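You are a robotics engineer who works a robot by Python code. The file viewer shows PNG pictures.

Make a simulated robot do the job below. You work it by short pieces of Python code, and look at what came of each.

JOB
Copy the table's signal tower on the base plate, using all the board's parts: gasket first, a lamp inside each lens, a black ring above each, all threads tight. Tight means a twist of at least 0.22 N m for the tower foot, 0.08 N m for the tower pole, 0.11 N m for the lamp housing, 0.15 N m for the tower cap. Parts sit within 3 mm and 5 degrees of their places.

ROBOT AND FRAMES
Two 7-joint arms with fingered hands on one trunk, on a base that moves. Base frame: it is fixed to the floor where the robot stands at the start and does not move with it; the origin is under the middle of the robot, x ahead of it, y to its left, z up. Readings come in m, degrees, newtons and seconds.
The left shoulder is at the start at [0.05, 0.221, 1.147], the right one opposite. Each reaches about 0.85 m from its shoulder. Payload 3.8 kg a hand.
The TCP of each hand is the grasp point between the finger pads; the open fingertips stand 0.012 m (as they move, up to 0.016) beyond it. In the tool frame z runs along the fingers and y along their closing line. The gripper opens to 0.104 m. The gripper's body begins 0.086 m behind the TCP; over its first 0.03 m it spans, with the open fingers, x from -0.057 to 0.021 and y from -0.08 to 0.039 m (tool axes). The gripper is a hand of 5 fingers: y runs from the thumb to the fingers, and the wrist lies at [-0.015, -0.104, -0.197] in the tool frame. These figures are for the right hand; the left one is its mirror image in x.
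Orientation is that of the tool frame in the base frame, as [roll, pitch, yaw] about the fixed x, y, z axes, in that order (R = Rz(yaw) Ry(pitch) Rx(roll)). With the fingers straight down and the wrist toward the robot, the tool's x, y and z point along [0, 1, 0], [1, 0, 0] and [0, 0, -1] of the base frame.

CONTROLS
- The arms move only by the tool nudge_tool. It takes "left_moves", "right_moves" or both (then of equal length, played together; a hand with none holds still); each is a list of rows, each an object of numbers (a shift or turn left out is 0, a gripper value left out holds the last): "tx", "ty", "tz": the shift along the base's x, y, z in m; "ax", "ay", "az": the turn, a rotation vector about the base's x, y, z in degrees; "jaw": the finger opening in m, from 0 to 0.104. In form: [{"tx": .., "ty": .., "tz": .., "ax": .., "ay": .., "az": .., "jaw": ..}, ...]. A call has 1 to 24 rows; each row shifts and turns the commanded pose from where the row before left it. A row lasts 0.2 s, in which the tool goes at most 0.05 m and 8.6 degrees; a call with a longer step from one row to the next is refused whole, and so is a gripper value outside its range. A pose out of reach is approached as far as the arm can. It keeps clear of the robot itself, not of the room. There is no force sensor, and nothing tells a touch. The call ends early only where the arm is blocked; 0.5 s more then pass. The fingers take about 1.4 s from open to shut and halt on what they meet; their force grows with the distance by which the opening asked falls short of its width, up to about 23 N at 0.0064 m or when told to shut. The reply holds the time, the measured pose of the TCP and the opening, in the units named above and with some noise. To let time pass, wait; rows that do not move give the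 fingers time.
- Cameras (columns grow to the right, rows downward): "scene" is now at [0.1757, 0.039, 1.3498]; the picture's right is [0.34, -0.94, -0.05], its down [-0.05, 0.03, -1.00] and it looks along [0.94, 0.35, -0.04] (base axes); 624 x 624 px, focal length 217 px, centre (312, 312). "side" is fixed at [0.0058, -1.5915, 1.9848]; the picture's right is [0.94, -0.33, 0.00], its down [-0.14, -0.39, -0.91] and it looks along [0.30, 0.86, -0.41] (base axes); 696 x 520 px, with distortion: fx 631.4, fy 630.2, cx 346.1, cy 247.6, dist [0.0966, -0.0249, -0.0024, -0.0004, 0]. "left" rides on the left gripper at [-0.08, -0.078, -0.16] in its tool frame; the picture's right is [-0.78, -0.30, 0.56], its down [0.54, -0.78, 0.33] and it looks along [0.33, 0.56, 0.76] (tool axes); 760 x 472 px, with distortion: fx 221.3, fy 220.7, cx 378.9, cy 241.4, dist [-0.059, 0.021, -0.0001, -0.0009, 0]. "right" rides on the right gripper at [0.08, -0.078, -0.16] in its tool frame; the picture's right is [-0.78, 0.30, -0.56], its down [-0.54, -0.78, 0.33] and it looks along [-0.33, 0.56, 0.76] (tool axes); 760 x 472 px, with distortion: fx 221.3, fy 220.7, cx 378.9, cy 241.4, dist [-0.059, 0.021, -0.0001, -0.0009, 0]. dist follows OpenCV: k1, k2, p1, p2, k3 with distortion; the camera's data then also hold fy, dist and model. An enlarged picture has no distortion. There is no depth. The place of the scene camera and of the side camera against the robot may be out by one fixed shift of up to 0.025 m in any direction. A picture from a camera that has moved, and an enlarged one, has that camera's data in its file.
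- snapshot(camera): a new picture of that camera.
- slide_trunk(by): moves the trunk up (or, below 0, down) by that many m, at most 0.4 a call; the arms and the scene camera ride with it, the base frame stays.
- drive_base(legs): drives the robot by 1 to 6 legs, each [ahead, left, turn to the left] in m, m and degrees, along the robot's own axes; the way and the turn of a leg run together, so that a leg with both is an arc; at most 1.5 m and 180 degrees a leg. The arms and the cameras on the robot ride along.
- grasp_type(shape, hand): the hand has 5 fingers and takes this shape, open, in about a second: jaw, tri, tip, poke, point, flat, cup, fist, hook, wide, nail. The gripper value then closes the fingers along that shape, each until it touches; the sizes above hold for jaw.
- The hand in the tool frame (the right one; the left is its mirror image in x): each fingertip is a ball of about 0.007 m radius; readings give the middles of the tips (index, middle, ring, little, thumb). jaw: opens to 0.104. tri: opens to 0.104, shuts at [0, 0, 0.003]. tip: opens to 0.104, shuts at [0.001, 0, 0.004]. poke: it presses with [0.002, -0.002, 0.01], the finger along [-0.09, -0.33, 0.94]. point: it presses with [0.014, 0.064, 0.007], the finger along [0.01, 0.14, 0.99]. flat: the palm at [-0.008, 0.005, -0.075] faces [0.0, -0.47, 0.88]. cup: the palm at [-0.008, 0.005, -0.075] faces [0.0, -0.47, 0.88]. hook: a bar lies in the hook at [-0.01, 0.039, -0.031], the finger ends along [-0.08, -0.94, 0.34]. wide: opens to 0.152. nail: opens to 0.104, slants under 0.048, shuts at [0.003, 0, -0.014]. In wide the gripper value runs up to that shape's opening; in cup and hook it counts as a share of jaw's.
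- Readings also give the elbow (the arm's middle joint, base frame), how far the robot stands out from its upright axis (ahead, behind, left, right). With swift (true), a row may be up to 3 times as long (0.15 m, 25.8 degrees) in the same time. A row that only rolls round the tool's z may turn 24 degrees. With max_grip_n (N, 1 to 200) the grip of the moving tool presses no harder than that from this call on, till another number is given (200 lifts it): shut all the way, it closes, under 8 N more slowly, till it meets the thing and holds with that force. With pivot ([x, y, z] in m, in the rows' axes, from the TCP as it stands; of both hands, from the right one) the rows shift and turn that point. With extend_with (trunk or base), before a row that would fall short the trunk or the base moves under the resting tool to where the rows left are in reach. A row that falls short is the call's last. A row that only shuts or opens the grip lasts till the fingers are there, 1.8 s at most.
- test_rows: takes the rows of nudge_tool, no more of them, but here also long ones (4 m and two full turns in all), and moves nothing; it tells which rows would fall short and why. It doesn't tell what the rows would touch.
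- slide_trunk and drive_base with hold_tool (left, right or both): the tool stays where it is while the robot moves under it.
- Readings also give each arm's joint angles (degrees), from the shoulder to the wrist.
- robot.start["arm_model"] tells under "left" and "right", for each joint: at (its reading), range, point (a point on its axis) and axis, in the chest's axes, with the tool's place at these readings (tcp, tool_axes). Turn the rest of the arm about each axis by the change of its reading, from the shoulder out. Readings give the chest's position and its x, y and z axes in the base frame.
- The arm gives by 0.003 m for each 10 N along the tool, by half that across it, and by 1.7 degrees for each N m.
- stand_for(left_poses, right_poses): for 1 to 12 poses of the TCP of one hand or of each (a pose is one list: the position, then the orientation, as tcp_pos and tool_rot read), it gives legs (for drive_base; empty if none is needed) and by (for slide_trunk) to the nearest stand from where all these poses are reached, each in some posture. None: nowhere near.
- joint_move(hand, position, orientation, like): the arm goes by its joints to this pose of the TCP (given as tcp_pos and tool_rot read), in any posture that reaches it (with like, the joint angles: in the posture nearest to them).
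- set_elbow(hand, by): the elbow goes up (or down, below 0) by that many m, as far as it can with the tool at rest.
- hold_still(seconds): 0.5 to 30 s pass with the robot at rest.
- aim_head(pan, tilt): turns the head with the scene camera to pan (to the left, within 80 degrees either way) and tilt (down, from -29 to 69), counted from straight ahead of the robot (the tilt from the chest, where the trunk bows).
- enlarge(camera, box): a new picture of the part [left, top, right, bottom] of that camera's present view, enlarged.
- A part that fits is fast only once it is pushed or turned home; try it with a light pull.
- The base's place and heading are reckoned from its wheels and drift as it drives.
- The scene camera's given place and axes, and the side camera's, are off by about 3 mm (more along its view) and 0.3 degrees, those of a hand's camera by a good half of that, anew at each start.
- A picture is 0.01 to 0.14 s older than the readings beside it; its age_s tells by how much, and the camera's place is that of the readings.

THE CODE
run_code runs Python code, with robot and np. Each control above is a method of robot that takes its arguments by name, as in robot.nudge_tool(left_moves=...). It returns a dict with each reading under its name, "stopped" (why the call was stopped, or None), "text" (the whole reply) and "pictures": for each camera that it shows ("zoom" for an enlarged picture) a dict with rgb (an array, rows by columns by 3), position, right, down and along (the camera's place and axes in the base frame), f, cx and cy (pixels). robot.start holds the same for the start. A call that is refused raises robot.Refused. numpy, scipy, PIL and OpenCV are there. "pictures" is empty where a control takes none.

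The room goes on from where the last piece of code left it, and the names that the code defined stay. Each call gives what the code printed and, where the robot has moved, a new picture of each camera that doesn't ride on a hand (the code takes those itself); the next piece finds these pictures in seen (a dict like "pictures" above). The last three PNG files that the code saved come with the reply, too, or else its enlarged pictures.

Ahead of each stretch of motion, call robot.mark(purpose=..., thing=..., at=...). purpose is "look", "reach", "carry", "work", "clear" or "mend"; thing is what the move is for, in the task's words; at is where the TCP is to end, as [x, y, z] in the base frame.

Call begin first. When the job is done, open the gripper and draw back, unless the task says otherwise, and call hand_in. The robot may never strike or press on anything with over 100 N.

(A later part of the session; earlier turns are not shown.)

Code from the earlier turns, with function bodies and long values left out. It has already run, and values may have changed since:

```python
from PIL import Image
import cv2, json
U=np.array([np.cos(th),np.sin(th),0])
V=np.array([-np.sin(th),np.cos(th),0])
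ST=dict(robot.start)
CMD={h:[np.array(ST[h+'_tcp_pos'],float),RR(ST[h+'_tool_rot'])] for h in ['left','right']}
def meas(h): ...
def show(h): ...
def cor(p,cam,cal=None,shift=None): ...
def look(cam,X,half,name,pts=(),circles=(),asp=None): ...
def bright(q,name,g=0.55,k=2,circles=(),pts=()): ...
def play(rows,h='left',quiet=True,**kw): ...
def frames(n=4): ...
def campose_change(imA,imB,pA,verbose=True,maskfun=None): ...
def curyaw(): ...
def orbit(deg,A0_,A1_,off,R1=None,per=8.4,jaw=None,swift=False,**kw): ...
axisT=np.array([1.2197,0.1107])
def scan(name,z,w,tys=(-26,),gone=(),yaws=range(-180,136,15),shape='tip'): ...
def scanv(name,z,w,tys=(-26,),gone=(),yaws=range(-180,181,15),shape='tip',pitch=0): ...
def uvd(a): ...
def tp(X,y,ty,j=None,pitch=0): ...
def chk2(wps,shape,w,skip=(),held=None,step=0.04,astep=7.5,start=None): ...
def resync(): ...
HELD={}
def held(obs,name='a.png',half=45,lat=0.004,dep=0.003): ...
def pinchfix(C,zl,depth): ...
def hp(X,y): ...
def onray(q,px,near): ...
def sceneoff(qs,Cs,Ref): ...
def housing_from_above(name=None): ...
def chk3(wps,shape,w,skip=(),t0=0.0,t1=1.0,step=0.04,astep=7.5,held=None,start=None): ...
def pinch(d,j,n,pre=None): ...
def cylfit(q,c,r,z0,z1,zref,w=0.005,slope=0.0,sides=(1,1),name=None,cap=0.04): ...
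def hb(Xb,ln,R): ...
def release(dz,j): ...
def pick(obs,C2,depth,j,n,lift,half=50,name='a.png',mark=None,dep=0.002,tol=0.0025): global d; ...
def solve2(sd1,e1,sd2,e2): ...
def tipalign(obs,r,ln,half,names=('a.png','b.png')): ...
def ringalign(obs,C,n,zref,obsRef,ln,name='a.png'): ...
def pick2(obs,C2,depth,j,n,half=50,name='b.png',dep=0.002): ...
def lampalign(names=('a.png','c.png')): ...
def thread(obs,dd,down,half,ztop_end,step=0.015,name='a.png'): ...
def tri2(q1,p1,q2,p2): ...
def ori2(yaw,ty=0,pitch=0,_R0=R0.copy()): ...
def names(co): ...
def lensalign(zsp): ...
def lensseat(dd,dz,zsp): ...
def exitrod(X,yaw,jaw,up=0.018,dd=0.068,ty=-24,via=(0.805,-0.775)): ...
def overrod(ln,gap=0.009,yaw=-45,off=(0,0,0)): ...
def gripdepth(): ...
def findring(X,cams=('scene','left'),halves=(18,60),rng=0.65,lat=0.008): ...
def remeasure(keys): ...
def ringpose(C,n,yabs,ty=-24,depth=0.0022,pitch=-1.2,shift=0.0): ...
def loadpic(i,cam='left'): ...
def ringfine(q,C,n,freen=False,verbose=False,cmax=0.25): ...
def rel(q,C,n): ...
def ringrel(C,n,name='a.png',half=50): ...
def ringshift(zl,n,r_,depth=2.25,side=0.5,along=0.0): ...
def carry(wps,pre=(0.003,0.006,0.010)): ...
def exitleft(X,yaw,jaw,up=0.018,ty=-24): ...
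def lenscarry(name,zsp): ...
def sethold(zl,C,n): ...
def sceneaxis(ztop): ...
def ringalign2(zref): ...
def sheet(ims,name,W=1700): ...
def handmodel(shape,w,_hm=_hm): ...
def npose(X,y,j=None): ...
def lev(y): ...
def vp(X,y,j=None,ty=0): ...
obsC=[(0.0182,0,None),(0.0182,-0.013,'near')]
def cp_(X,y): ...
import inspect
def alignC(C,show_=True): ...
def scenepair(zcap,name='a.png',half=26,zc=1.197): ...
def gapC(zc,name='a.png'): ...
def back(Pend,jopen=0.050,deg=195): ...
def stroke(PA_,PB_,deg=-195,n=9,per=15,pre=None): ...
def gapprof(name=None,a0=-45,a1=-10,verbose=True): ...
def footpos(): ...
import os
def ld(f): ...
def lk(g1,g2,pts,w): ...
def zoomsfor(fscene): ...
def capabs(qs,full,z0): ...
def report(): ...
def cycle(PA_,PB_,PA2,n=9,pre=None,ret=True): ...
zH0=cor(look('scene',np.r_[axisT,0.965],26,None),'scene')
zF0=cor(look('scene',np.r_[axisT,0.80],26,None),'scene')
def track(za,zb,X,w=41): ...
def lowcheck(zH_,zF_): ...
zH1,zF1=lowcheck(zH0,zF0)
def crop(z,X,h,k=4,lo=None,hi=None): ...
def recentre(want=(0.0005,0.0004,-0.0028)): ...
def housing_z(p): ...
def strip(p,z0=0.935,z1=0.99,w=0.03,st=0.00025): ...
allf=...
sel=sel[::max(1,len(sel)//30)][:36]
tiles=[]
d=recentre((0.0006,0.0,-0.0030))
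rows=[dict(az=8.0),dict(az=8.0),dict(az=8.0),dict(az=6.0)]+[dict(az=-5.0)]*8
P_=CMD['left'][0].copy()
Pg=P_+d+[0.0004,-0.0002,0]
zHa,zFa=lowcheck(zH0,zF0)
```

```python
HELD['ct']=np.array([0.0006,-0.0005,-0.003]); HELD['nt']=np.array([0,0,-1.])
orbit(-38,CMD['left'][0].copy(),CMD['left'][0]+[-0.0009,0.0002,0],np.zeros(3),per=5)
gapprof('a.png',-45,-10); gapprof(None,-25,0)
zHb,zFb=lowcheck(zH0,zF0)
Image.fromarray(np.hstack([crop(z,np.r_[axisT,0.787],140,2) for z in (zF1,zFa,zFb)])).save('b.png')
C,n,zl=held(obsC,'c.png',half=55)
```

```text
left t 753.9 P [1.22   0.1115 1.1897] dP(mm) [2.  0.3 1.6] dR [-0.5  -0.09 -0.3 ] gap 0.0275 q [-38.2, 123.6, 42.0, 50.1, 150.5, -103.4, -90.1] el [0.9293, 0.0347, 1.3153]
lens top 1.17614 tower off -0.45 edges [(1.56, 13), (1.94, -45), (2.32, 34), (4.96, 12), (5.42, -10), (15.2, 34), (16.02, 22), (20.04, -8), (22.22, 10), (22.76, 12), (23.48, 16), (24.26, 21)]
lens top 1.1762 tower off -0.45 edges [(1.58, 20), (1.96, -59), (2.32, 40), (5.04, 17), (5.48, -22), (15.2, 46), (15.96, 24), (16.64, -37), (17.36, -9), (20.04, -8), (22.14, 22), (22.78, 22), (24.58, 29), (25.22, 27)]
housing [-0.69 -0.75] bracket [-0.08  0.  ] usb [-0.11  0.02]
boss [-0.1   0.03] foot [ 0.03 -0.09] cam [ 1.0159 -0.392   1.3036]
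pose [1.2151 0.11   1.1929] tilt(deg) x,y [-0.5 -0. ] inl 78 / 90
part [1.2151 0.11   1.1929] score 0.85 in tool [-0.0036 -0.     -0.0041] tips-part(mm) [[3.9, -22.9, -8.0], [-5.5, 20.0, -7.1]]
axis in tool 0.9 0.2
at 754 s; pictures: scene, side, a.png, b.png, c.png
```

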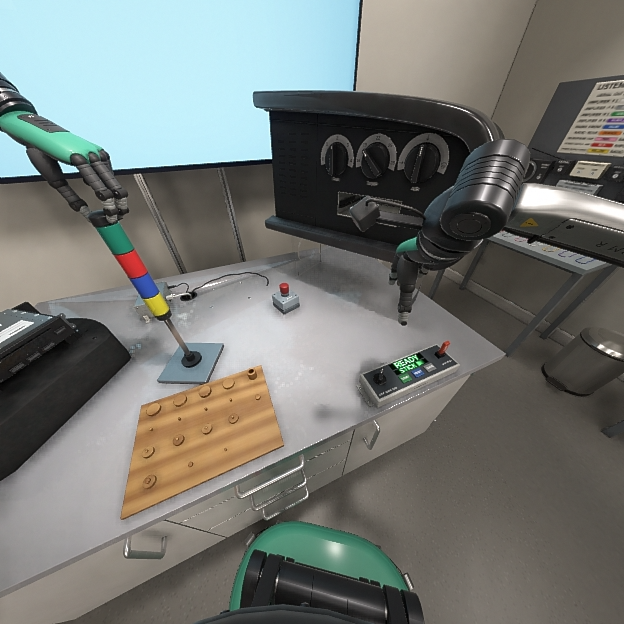

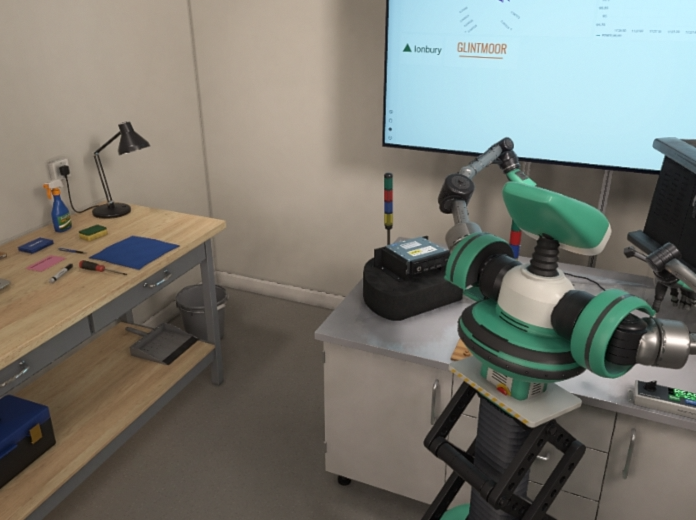

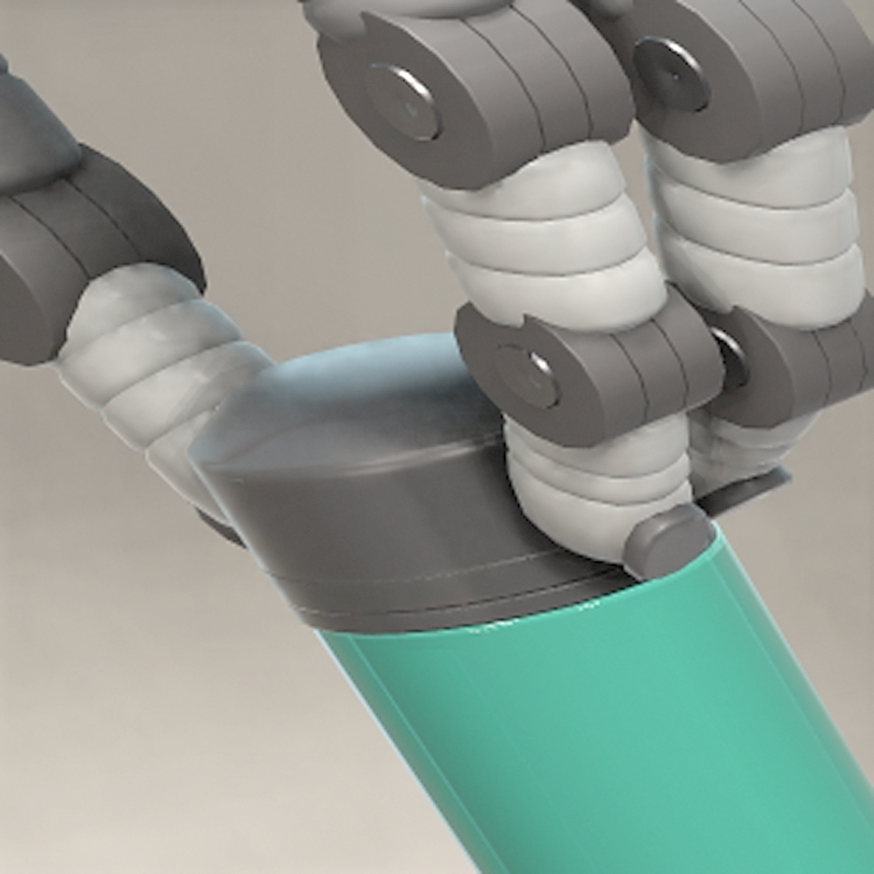

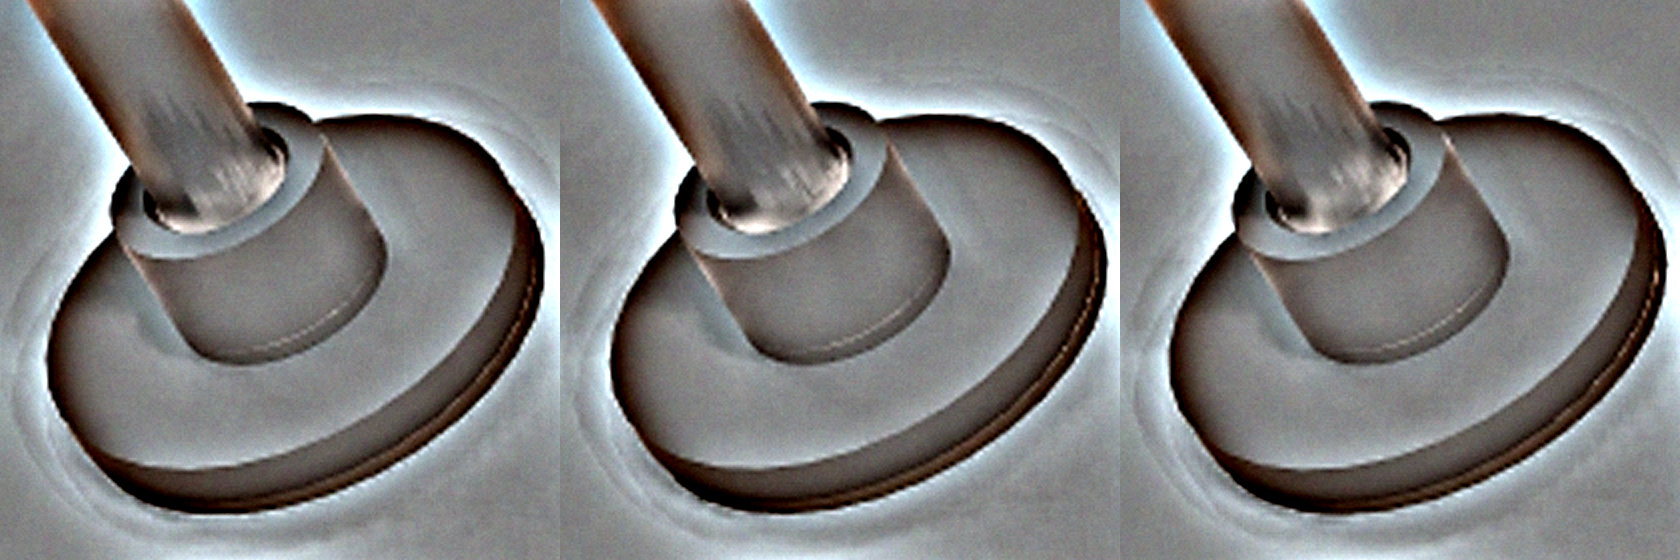

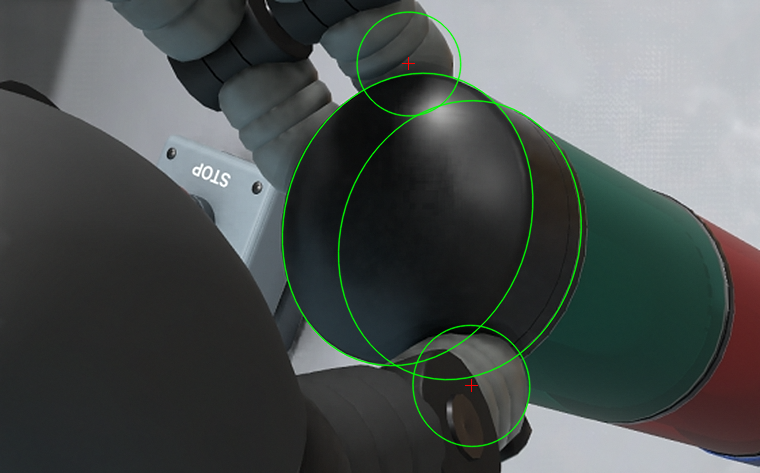

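```python
pA=cor(robot.snapshot(camera='left')['pictures']['left'],'left'); imA=frames()
robot.mark(purpose='clear',thing='tower cap',at=[float(v) for v in CMD['left'][0]+[0,0,0.05]])
play([dict(jaw=0.062)],quiet=False)
imB=frames()
rot=campose_change(imA,imB,pA); print('twist N m',-rot[2]/1.7)
gapprof('a.png',-45,-10); gapprof(None,-25,0)
zH3,zF3=lowcheck(zH0,zF0); bright(zH3,'c.png',0.6,1.4)
C,n,zl=held(obsC,'b.png',half=55)
```

```text
left t 755.5 P [1.218  0.111  1.1895] dP(mm) [ 0.  -0.2  1.4] dR [-0.22  0.02 -0.8 ] gap 0.0624 q [-38.2, 123.7, 42.0, 50.1, 150.3, -103.7, -90.3] el [0.9293, 0.0347, 1.3153]
n 300 rot(deg) [ 0.158  0.163 -0.373] +- [0.008 0.008 0.005] shift mm [-0.74 -0.41  0.71] med res 0.051
twist N m 0.2191413113206989
lens top 1.1764 tower off 1.3 edges [(1.54, 12), (1.92, -42), (2.3, 32), (4.92, 8), (5.34, -8), (15.12, 28), (15.58, -11), (15.92, 9), (16.58, -10), (22.46, 28), (22.68, 28), (23.38, 24), (25.38, -10)]
lens top 1.17644 tower off 1.3 edges [(1.56, 16), (1.94, -51), (2.3, 35), (4.96, 13), (5.44, -15), (15.12, 37), (15.88, 14), (16.5, -36), (21.98, 25), (22.48, 24), (23.18, 25), (23.7, 25), (23.98, 25), (25.08, 17)]
housing [-0.06 -0.2 ] bracket [-0.04  0.01] usb [-0.08  0.05]
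boss [ 0.02 -0.13] foot [ 0.05 -0.12] cam [ 1.0149 -0.3924  1.3037]
pose [1.2171 0.1103 1.1928] tilt(deg) x,y [-0.3 -0.1] inl 85 / 99
part [1.2171 0.1103 1.1928] score 0.95 in tool [ 0.0009 -0.0005 -0.0035] tips-part(mm) [[5.6, -39.3, -6.8], [-14.7, 36.0, -5.9]]
axis in tool 0.7 0.1
at 756 s; pictures: scene, side, a.png, c.png, b.png
```

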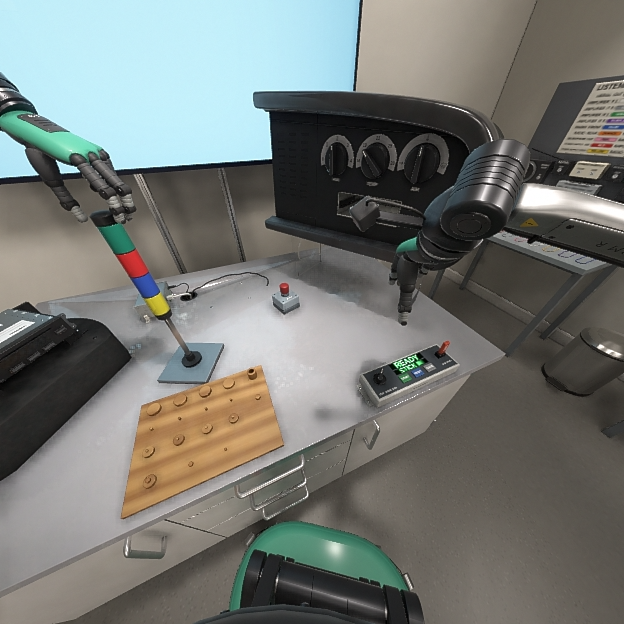

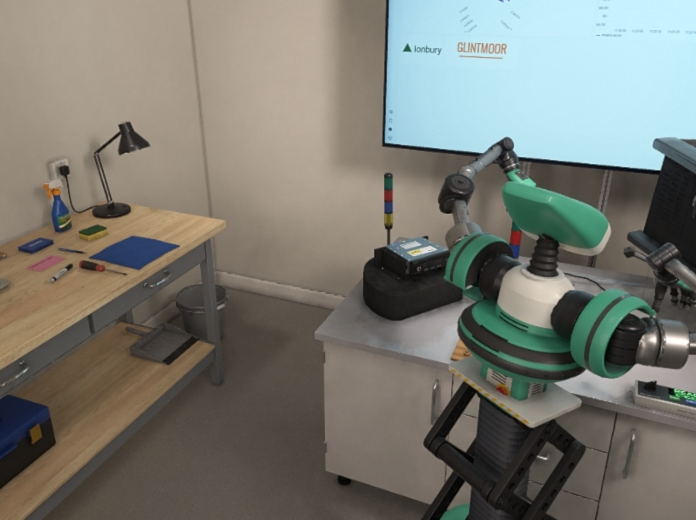

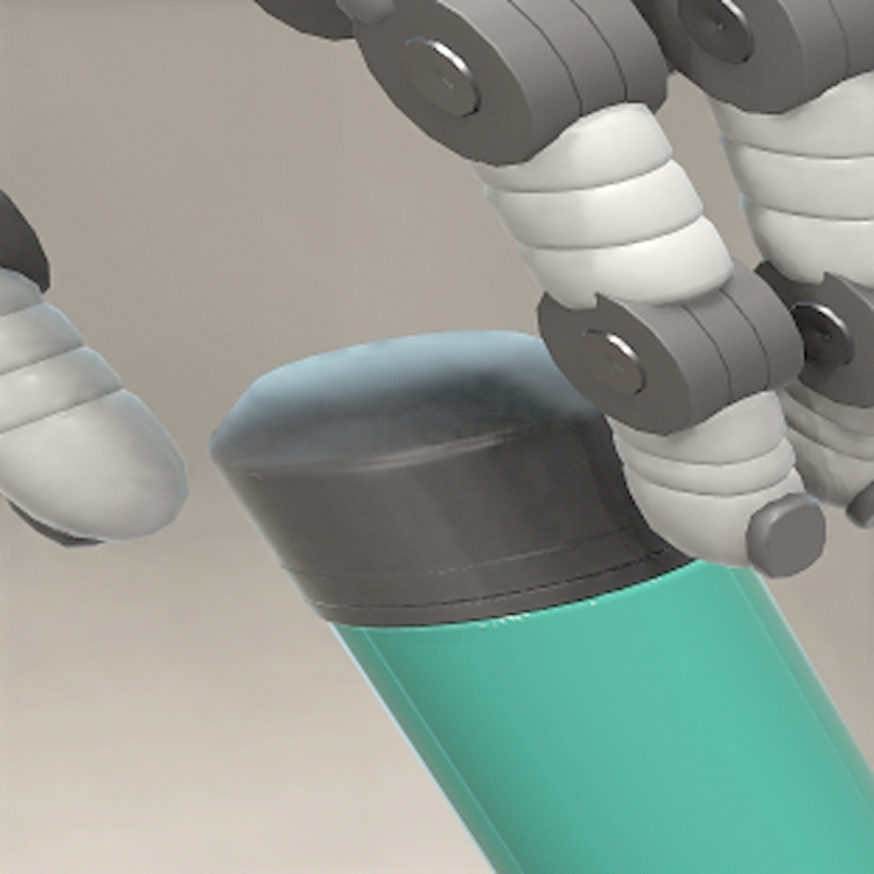

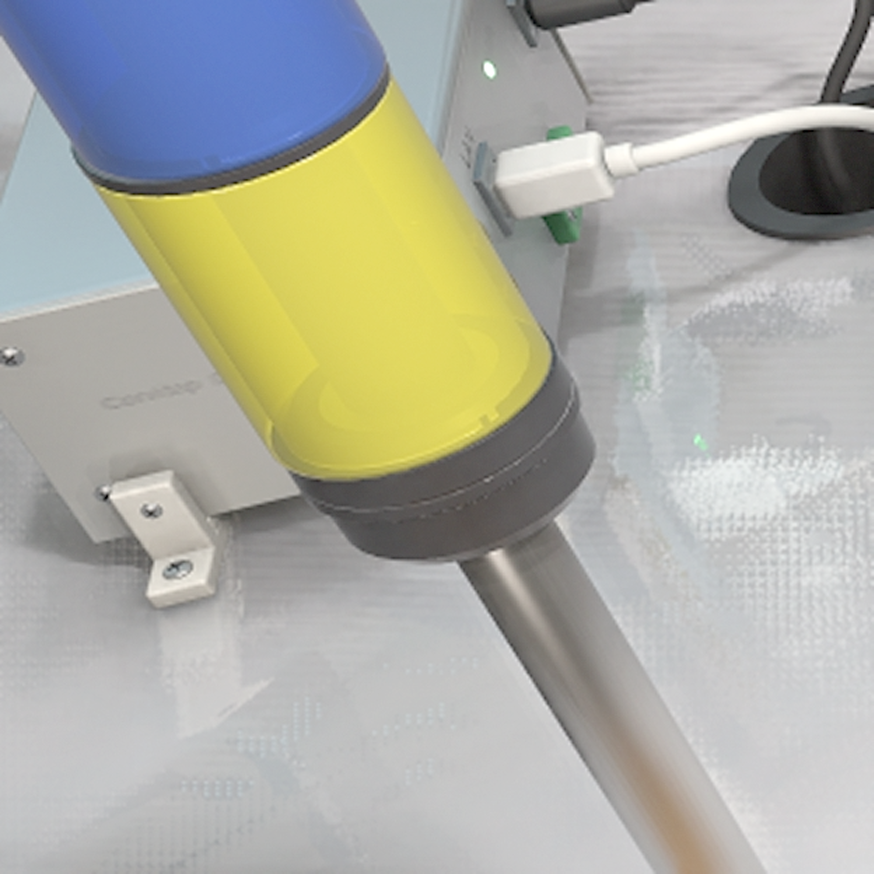

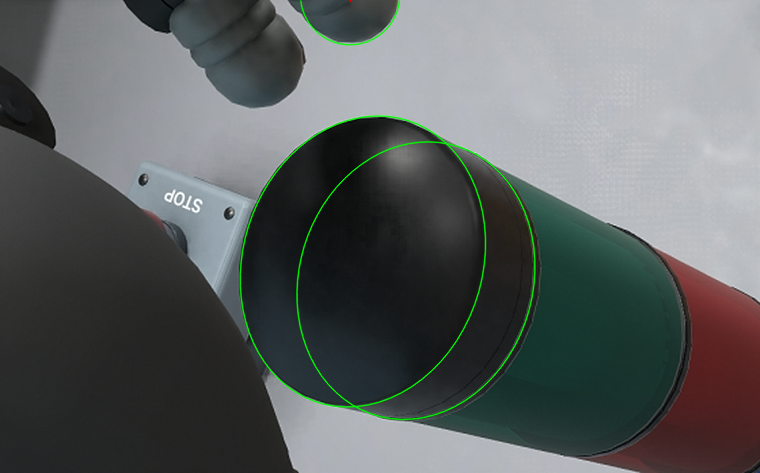

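```python
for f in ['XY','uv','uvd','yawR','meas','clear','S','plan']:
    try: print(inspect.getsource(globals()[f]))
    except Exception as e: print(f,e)
print(U,V)
print({k:v for k,v in ST.items() if k not in('text',)})
print([f for f in allf if int(f.split('_')[0])<260 and not f.endswith('zoom.png')])
```

```text
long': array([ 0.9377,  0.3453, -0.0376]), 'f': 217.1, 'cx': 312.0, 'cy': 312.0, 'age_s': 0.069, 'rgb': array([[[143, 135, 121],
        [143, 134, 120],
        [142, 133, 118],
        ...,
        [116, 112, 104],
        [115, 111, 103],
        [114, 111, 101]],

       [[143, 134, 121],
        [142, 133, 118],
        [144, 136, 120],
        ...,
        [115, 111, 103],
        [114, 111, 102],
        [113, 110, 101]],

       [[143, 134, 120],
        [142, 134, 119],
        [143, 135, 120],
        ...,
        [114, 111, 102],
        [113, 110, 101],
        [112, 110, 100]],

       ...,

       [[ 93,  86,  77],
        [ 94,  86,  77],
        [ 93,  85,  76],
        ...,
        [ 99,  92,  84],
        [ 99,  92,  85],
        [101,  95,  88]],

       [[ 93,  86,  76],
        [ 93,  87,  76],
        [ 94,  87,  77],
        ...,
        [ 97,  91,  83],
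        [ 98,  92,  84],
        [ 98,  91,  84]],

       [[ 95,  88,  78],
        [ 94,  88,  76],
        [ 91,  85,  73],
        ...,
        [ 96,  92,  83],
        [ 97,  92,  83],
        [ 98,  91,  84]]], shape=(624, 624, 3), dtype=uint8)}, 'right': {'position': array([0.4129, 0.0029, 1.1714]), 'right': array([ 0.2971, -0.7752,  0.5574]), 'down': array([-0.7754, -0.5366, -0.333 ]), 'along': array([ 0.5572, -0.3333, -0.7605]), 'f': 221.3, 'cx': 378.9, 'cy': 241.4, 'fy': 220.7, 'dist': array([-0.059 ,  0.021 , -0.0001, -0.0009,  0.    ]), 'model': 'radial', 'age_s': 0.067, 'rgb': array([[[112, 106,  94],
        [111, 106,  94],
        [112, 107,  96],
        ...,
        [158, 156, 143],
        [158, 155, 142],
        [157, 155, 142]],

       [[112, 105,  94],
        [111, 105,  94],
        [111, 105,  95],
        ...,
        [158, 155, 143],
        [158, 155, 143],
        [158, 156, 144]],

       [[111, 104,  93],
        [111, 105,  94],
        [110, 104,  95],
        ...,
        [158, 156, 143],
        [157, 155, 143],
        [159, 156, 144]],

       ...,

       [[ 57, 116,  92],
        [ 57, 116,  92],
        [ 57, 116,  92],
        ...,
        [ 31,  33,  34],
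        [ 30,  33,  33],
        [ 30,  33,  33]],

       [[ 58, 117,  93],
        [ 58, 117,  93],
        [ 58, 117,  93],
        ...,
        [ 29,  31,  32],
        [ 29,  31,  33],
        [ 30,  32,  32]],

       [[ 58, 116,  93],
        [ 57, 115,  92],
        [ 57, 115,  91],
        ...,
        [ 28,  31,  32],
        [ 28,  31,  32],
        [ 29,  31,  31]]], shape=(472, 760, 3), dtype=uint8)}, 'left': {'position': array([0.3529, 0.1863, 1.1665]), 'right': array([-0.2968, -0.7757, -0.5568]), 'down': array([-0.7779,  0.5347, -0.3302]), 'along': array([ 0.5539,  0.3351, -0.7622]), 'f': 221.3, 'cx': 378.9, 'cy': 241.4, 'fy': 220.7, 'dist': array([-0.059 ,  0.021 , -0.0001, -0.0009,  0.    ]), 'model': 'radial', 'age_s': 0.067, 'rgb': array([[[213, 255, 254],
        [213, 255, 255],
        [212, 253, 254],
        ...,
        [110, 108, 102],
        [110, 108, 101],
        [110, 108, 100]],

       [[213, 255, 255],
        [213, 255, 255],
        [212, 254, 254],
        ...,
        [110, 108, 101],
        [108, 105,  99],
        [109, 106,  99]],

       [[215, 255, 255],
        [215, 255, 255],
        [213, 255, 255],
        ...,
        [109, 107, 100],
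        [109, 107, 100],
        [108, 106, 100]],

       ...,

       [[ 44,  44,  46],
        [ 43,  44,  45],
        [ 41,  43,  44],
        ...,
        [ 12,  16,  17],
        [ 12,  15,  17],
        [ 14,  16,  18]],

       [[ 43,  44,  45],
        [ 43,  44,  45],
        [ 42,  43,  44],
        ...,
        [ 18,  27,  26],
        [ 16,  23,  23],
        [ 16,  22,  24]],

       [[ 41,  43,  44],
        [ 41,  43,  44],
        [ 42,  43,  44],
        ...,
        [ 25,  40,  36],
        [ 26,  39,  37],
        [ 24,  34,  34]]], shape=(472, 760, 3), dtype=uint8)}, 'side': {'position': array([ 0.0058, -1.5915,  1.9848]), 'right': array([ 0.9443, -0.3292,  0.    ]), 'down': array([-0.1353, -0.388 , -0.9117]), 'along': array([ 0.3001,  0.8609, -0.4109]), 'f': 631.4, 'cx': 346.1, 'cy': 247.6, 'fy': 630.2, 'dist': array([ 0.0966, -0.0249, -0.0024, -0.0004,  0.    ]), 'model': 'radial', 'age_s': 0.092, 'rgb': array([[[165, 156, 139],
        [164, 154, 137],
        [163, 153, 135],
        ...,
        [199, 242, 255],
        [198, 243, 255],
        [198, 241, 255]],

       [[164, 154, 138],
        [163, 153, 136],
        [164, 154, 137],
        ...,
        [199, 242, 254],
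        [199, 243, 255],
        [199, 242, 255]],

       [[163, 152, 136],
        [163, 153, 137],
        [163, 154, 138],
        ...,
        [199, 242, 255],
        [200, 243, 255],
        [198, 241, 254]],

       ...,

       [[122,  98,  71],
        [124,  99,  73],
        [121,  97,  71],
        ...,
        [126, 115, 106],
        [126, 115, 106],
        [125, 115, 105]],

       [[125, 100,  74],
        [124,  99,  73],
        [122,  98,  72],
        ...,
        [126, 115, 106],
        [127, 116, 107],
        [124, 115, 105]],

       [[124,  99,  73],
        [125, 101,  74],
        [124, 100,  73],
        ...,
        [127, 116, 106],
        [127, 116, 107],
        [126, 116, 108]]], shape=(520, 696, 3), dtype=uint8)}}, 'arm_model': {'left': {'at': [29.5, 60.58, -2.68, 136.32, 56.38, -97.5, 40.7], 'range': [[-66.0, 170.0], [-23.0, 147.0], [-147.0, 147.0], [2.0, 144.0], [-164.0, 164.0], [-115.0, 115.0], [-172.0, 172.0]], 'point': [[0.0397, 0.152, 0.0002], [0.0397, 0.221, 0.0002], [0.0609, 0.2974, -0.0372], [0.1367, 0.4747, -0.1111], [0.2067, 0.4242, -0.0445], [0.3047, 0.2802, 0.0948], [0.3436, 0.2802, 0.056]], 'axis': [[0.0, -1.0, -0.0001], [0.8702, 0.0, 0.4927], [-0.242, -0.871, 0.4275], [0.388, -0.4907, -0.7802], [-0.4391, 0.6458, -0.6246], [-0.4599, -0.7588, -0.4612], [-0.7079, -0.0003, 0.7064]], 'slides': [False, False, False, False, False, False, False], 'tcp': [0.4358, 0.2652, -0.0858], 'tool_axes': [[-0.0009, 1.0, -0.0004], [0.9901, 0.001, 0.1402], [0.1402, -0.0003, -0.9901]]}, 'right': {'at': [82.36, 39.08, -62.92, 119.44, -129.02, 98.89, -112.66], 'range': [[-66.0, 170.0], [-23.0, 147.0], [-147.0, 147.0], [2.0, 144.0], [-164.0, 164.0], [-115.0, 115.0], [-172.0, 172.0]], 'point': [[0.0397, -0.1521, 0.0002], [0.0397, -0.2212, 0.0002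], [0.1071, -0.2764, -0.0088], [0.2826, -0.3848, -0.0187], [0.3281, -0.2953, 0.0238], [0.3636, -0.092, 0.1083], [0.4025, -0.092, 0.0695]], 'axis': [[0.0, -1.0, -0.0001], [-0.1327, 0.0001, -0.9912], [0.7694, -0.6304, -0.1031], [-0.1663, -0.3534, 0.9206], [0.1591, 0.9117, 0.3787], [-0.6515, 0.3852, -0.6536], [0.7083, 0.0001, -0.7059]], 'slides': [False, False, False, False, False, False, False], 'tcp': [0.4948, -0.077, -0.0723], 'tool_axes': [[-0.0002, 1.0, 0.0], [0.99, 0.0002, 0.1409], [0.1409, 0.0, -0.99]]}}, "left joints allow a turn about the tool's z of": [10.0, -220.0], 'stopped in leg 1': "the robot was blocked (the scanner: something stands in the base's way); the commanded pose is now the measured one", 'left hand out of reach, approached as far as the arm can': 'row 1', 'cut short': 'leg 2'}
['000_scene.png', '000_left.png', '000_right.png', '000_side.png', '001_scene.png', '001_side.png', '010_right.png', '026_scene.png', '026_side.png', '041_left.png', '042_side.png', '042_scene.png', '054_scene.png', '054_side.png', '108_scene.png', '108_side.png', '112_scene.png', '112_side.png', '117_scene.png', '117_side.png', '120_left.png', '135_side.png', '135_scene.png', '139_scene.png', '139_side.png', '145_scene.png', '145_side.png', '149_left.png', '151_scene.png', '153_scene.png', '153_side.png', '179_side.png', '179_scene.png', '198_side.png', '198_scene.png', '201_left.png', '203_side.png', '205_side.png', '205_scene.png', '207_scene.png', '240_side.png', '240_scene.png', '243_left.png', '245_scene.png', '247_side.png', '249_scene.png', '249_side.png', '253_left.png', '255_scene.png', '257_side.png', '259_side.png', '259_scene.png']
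at 756 s; pictures: none, as the robot has not moved
```

```python
print(U,V)
print({k:v for k,v in ST.items() if k not in('text','arm_model','pictures') and not isinstance(v,dict)})
def sheet(fs,name,cols=3,sz=(520,520)):
    tiles=[]
    for f in fs:
        im=Image.open('pics/'+f).convert('RGB'); im.thumbnail(sz); t=np.zeros((sz[1],sz[0],3),np.uint8); a=np.array(im); t[:a.shape[0],:a.shape[1]]=a; cv2.putText(t,f[:-4],(2,16),0,0.55,(255,0,0),2); tiles.append(t)
    while len(tiles)%cols: tiles.append(np.zeros_like(tiles[0]))
    Image.fromarray(np.vstack([np.hstack(tiles[k:k+cols]) for k in range(0,len(tiles),cols)])).save(name)
sheet(['042_scene.png','054_scene.png','108_scene.png','117_scene.png','145_scene.png','205_scene.png'],'a.png')
sheet(['000_side.png','054_side.png','108_side.png','117_side.png','145_side.png','205_side.png'],'b.png',sz=(560,420))
```

```text
[0.673  0.7396 0.    ] [-0.7396  0.673   0.    ]
{'stopped': None, 'time': 755.5, 'left_tcp_pos': [1.218, 0.111, 1.1895], 'left_tool_rot': [179.8, 0.1, 20.9], 'left_finger_gap': 0.0624, 'left_shape': 'tri', 'left_fingertips': [[-0.0079, 0.0382, 0.0035], [0.0089, 0.0383, 0.0031], [0.0255, -0.0065, -0.0554], [0.0363, -0.0077, -0.0622], [0.0001, -0.0394, 0.0024]], 'left_joint angles': [-38.2, 123.7, 42.0, 50.1, 150.3, -103.7, -90.3], 'left_elbow': [0.9293, 0.0347, 1.3153], 'right_tcp_pos': [1.3733, -0.3984, 1.0558], 'right_tool_rot': [-179.9, 0.2, 105.1], 'right_finger_gap': 0.1036, 'right_shape': 'jaw', 'right_fingertips': [[0.0064, 0.0576, 0.0026], [-0.0105, 0.0591, 0.004], [-0.0276, 0.0586, 0.0003], [-0.0427, 0.0573, -0.019], [-0.0007, -0.0597, 0.002]], 'right_joint angles': [90.2, 41.6, -76.0, 116.4, -123.8, 90.0, -109.3], 'right_elbow': [1.2433, -0.7597, 1.1894], 'trunk travel left (down, up)': [-0.276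, 0.18], 'robot x, y, heading': [0.8768, -0.4486, 15.2], 'stands out': [0.567, 0.357, 0.616, 0.459], 'chest position': [0.8751, -0.4512, 1.2037], 'chest axes': [[0.9623, 0.2577, -0.087], [-0.2587, 0.966, -0.0001], [0.0841, 0.0226, 0.9962]], 'head pan, tilt': [10.1, 36.0], "left joints allow a turn about the tool's z of": [10.0, -220.0], 'stopped in leg 1': "the robot was blocked (the scanner: something stands in the base's way); the commanded pose is now the measured one", 'left hand out of reach, approached as far as the arm can': 'row 1', 'cut short': 'leg 2'}
at 756 s; pictures: a.png, b.png
```

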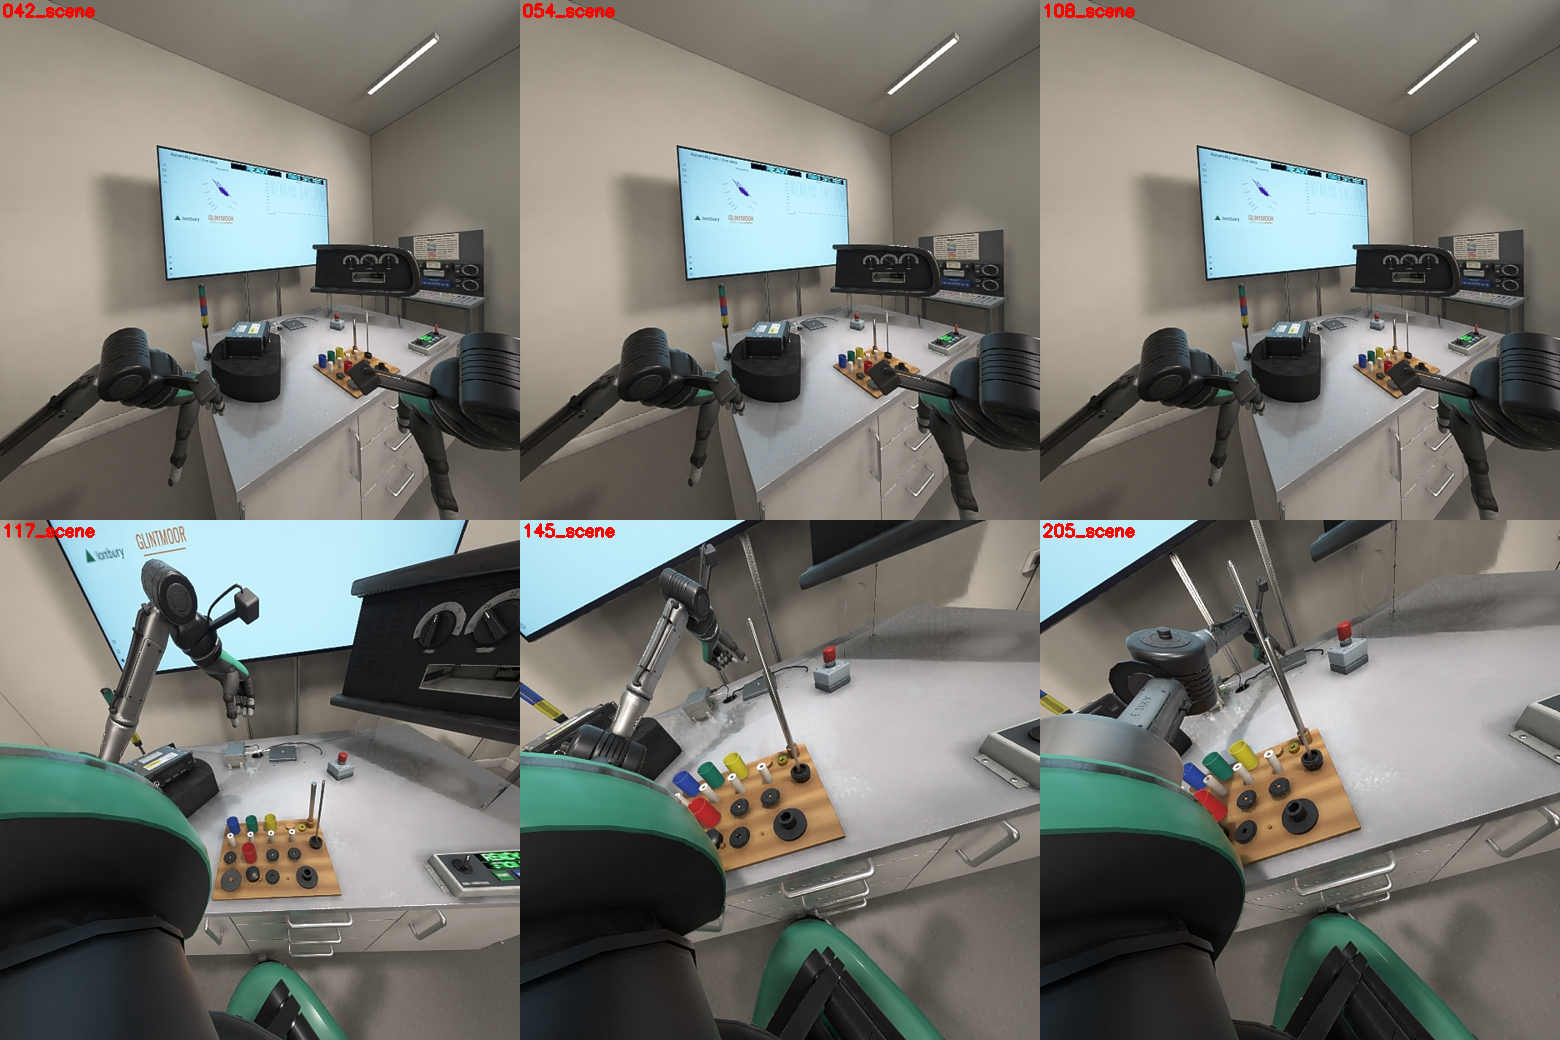

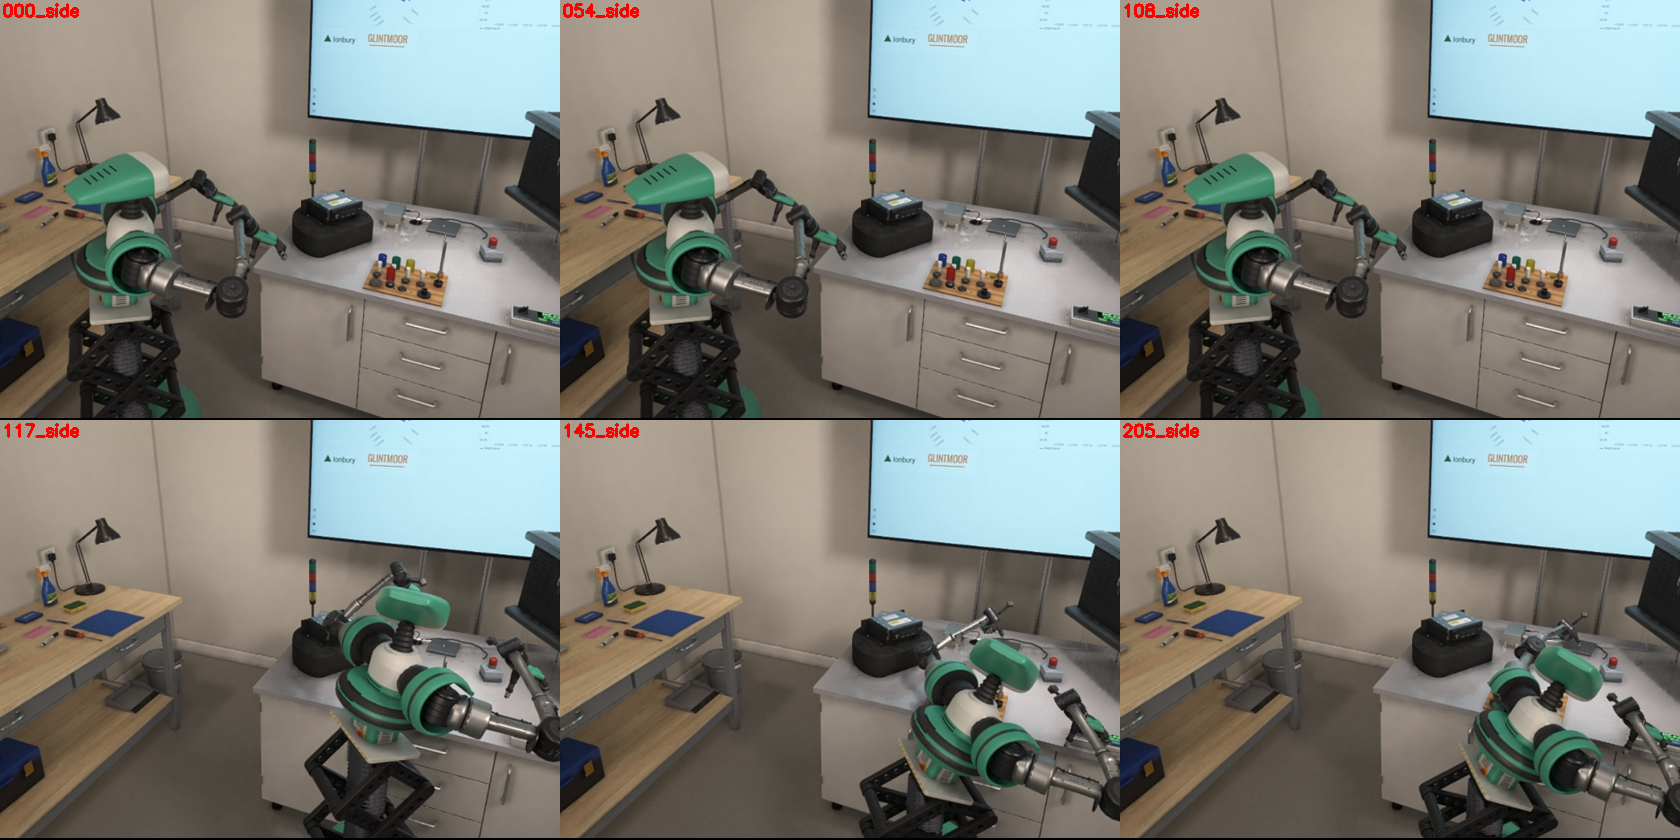

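```python
sel=[f for f in allf if 108<=int(f.split('_')[0])<=262 and (f.endswith('zoom.png') or f.endswith('left.png'))]
print(len(sel),[f[:-4] for f in sel])
sheet(sel[:24],'a.png',cols=5,sz=(330,260))
sheet(sel[24:49],'b.png',cols=5,sz=(330,260))
sheet(sel[49:74],'c.png',cols=5,sz=(330,260))
```

```text
38 ['118_zoom', '119_zoom', '120_left', '121_zoom', '122_zoom', '123_zoom', '124_zoom', '125_zoom', '126_zoom', '127_zoom', '128_zoom', '133_zoom', '134_zoom', '144_zoom', '149_left', '150_zoom', '152_zoom', '154_zoom', '155_zoom', '156_zoom', '180_zoom', '181_zoom', '201_left', '202_zoom', '204_zoom', '206_zoom', '208_zoom', '209_zoom', '243_left', '244_zoom', '246_zoom', '248_zoom', '253_left', '254_zoom', '256_zoom', '258_zoom', '261_left', '262_zoom']
Traceback (most recent call last):
  File "code334", line 5, in <module>
    sheet(sel[49:74],'c.png',cols=5,sz=(330,260))
    ~~~~~^^^^^^^^^^^^^^^^^^^^^^^^^^^^^^^^^^^^^^^^
  File "code333", line 11, in sheet
    Image.fromarray(np.vstack([np.hstack(tiles[k:k+cols]) for k in range(0,len(tiles),cols)])).save(name)
                    ~~~~~~~~~^^^^^^^^^^^^^^^^^^^^^^^^^^^^^^^^^^^^^^^^^^^^^^^^^^^^^^^^^^^^^^^^
ValueError: need at least one array to concatenate
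at 756 s; pictures: a.png, b.png
```

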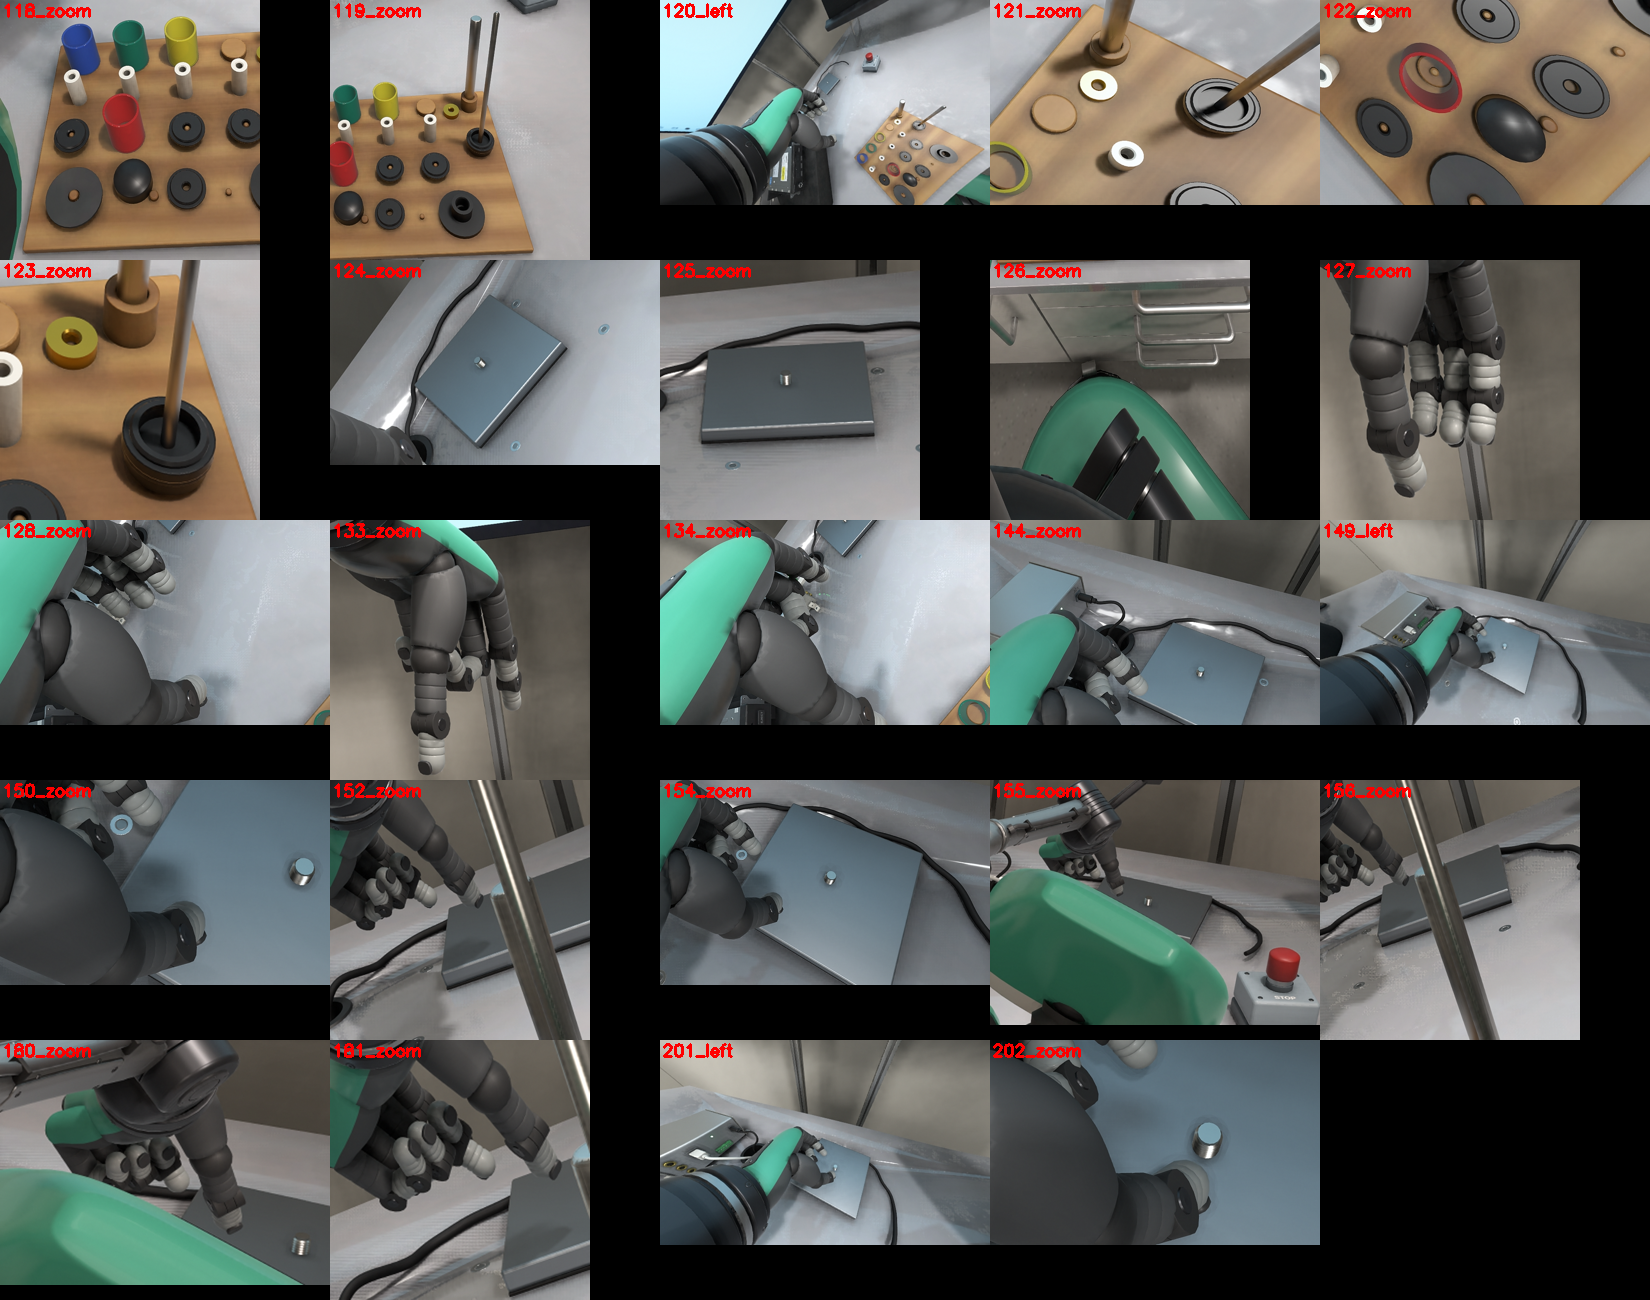

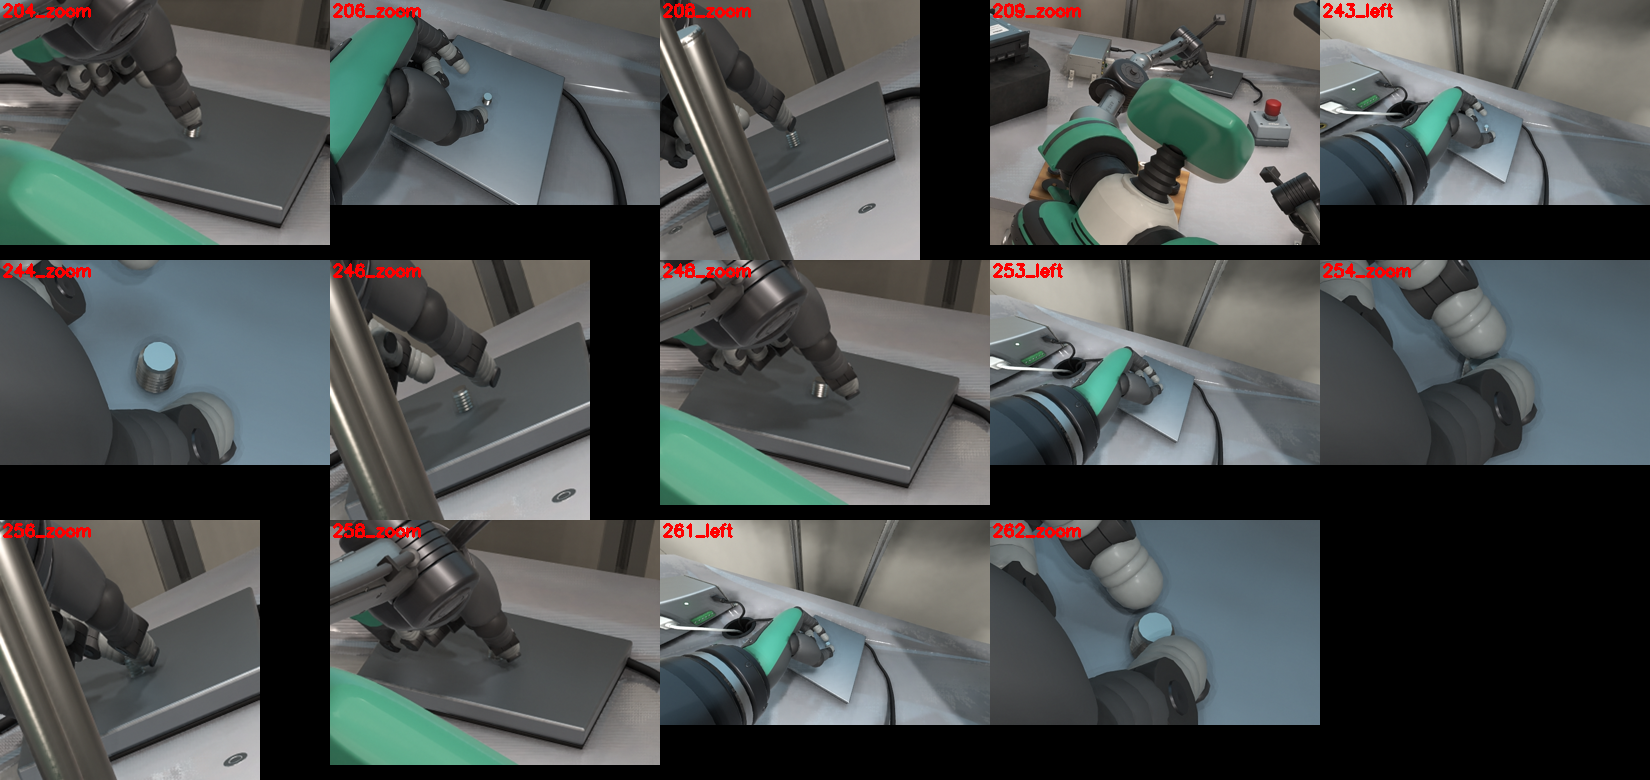

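```python
zB=cor(look('scene',[1.56,0.30,0.76],52,None),'scene'); bright(zB,'a.png',0.9,1.4)
p125=loadpic(125,'scene'); bright(p125,'b.png',0.9,1.4)
p154=loadpic(154,'left'); bright(p154,'c.png',0.9,1.4)
for p in (zB,p125,p154): print(np.round(p['position'],4),p['f'])
```

```text
[ 1.0149 -0.3924  1.3037] 1302.7
[ 0.9257 -0.2874  1.2538] 2709.6
[1.5323 0.2235 0.9943] 559.0
at 756 s; pictures: a.png, b.png, c.png
```

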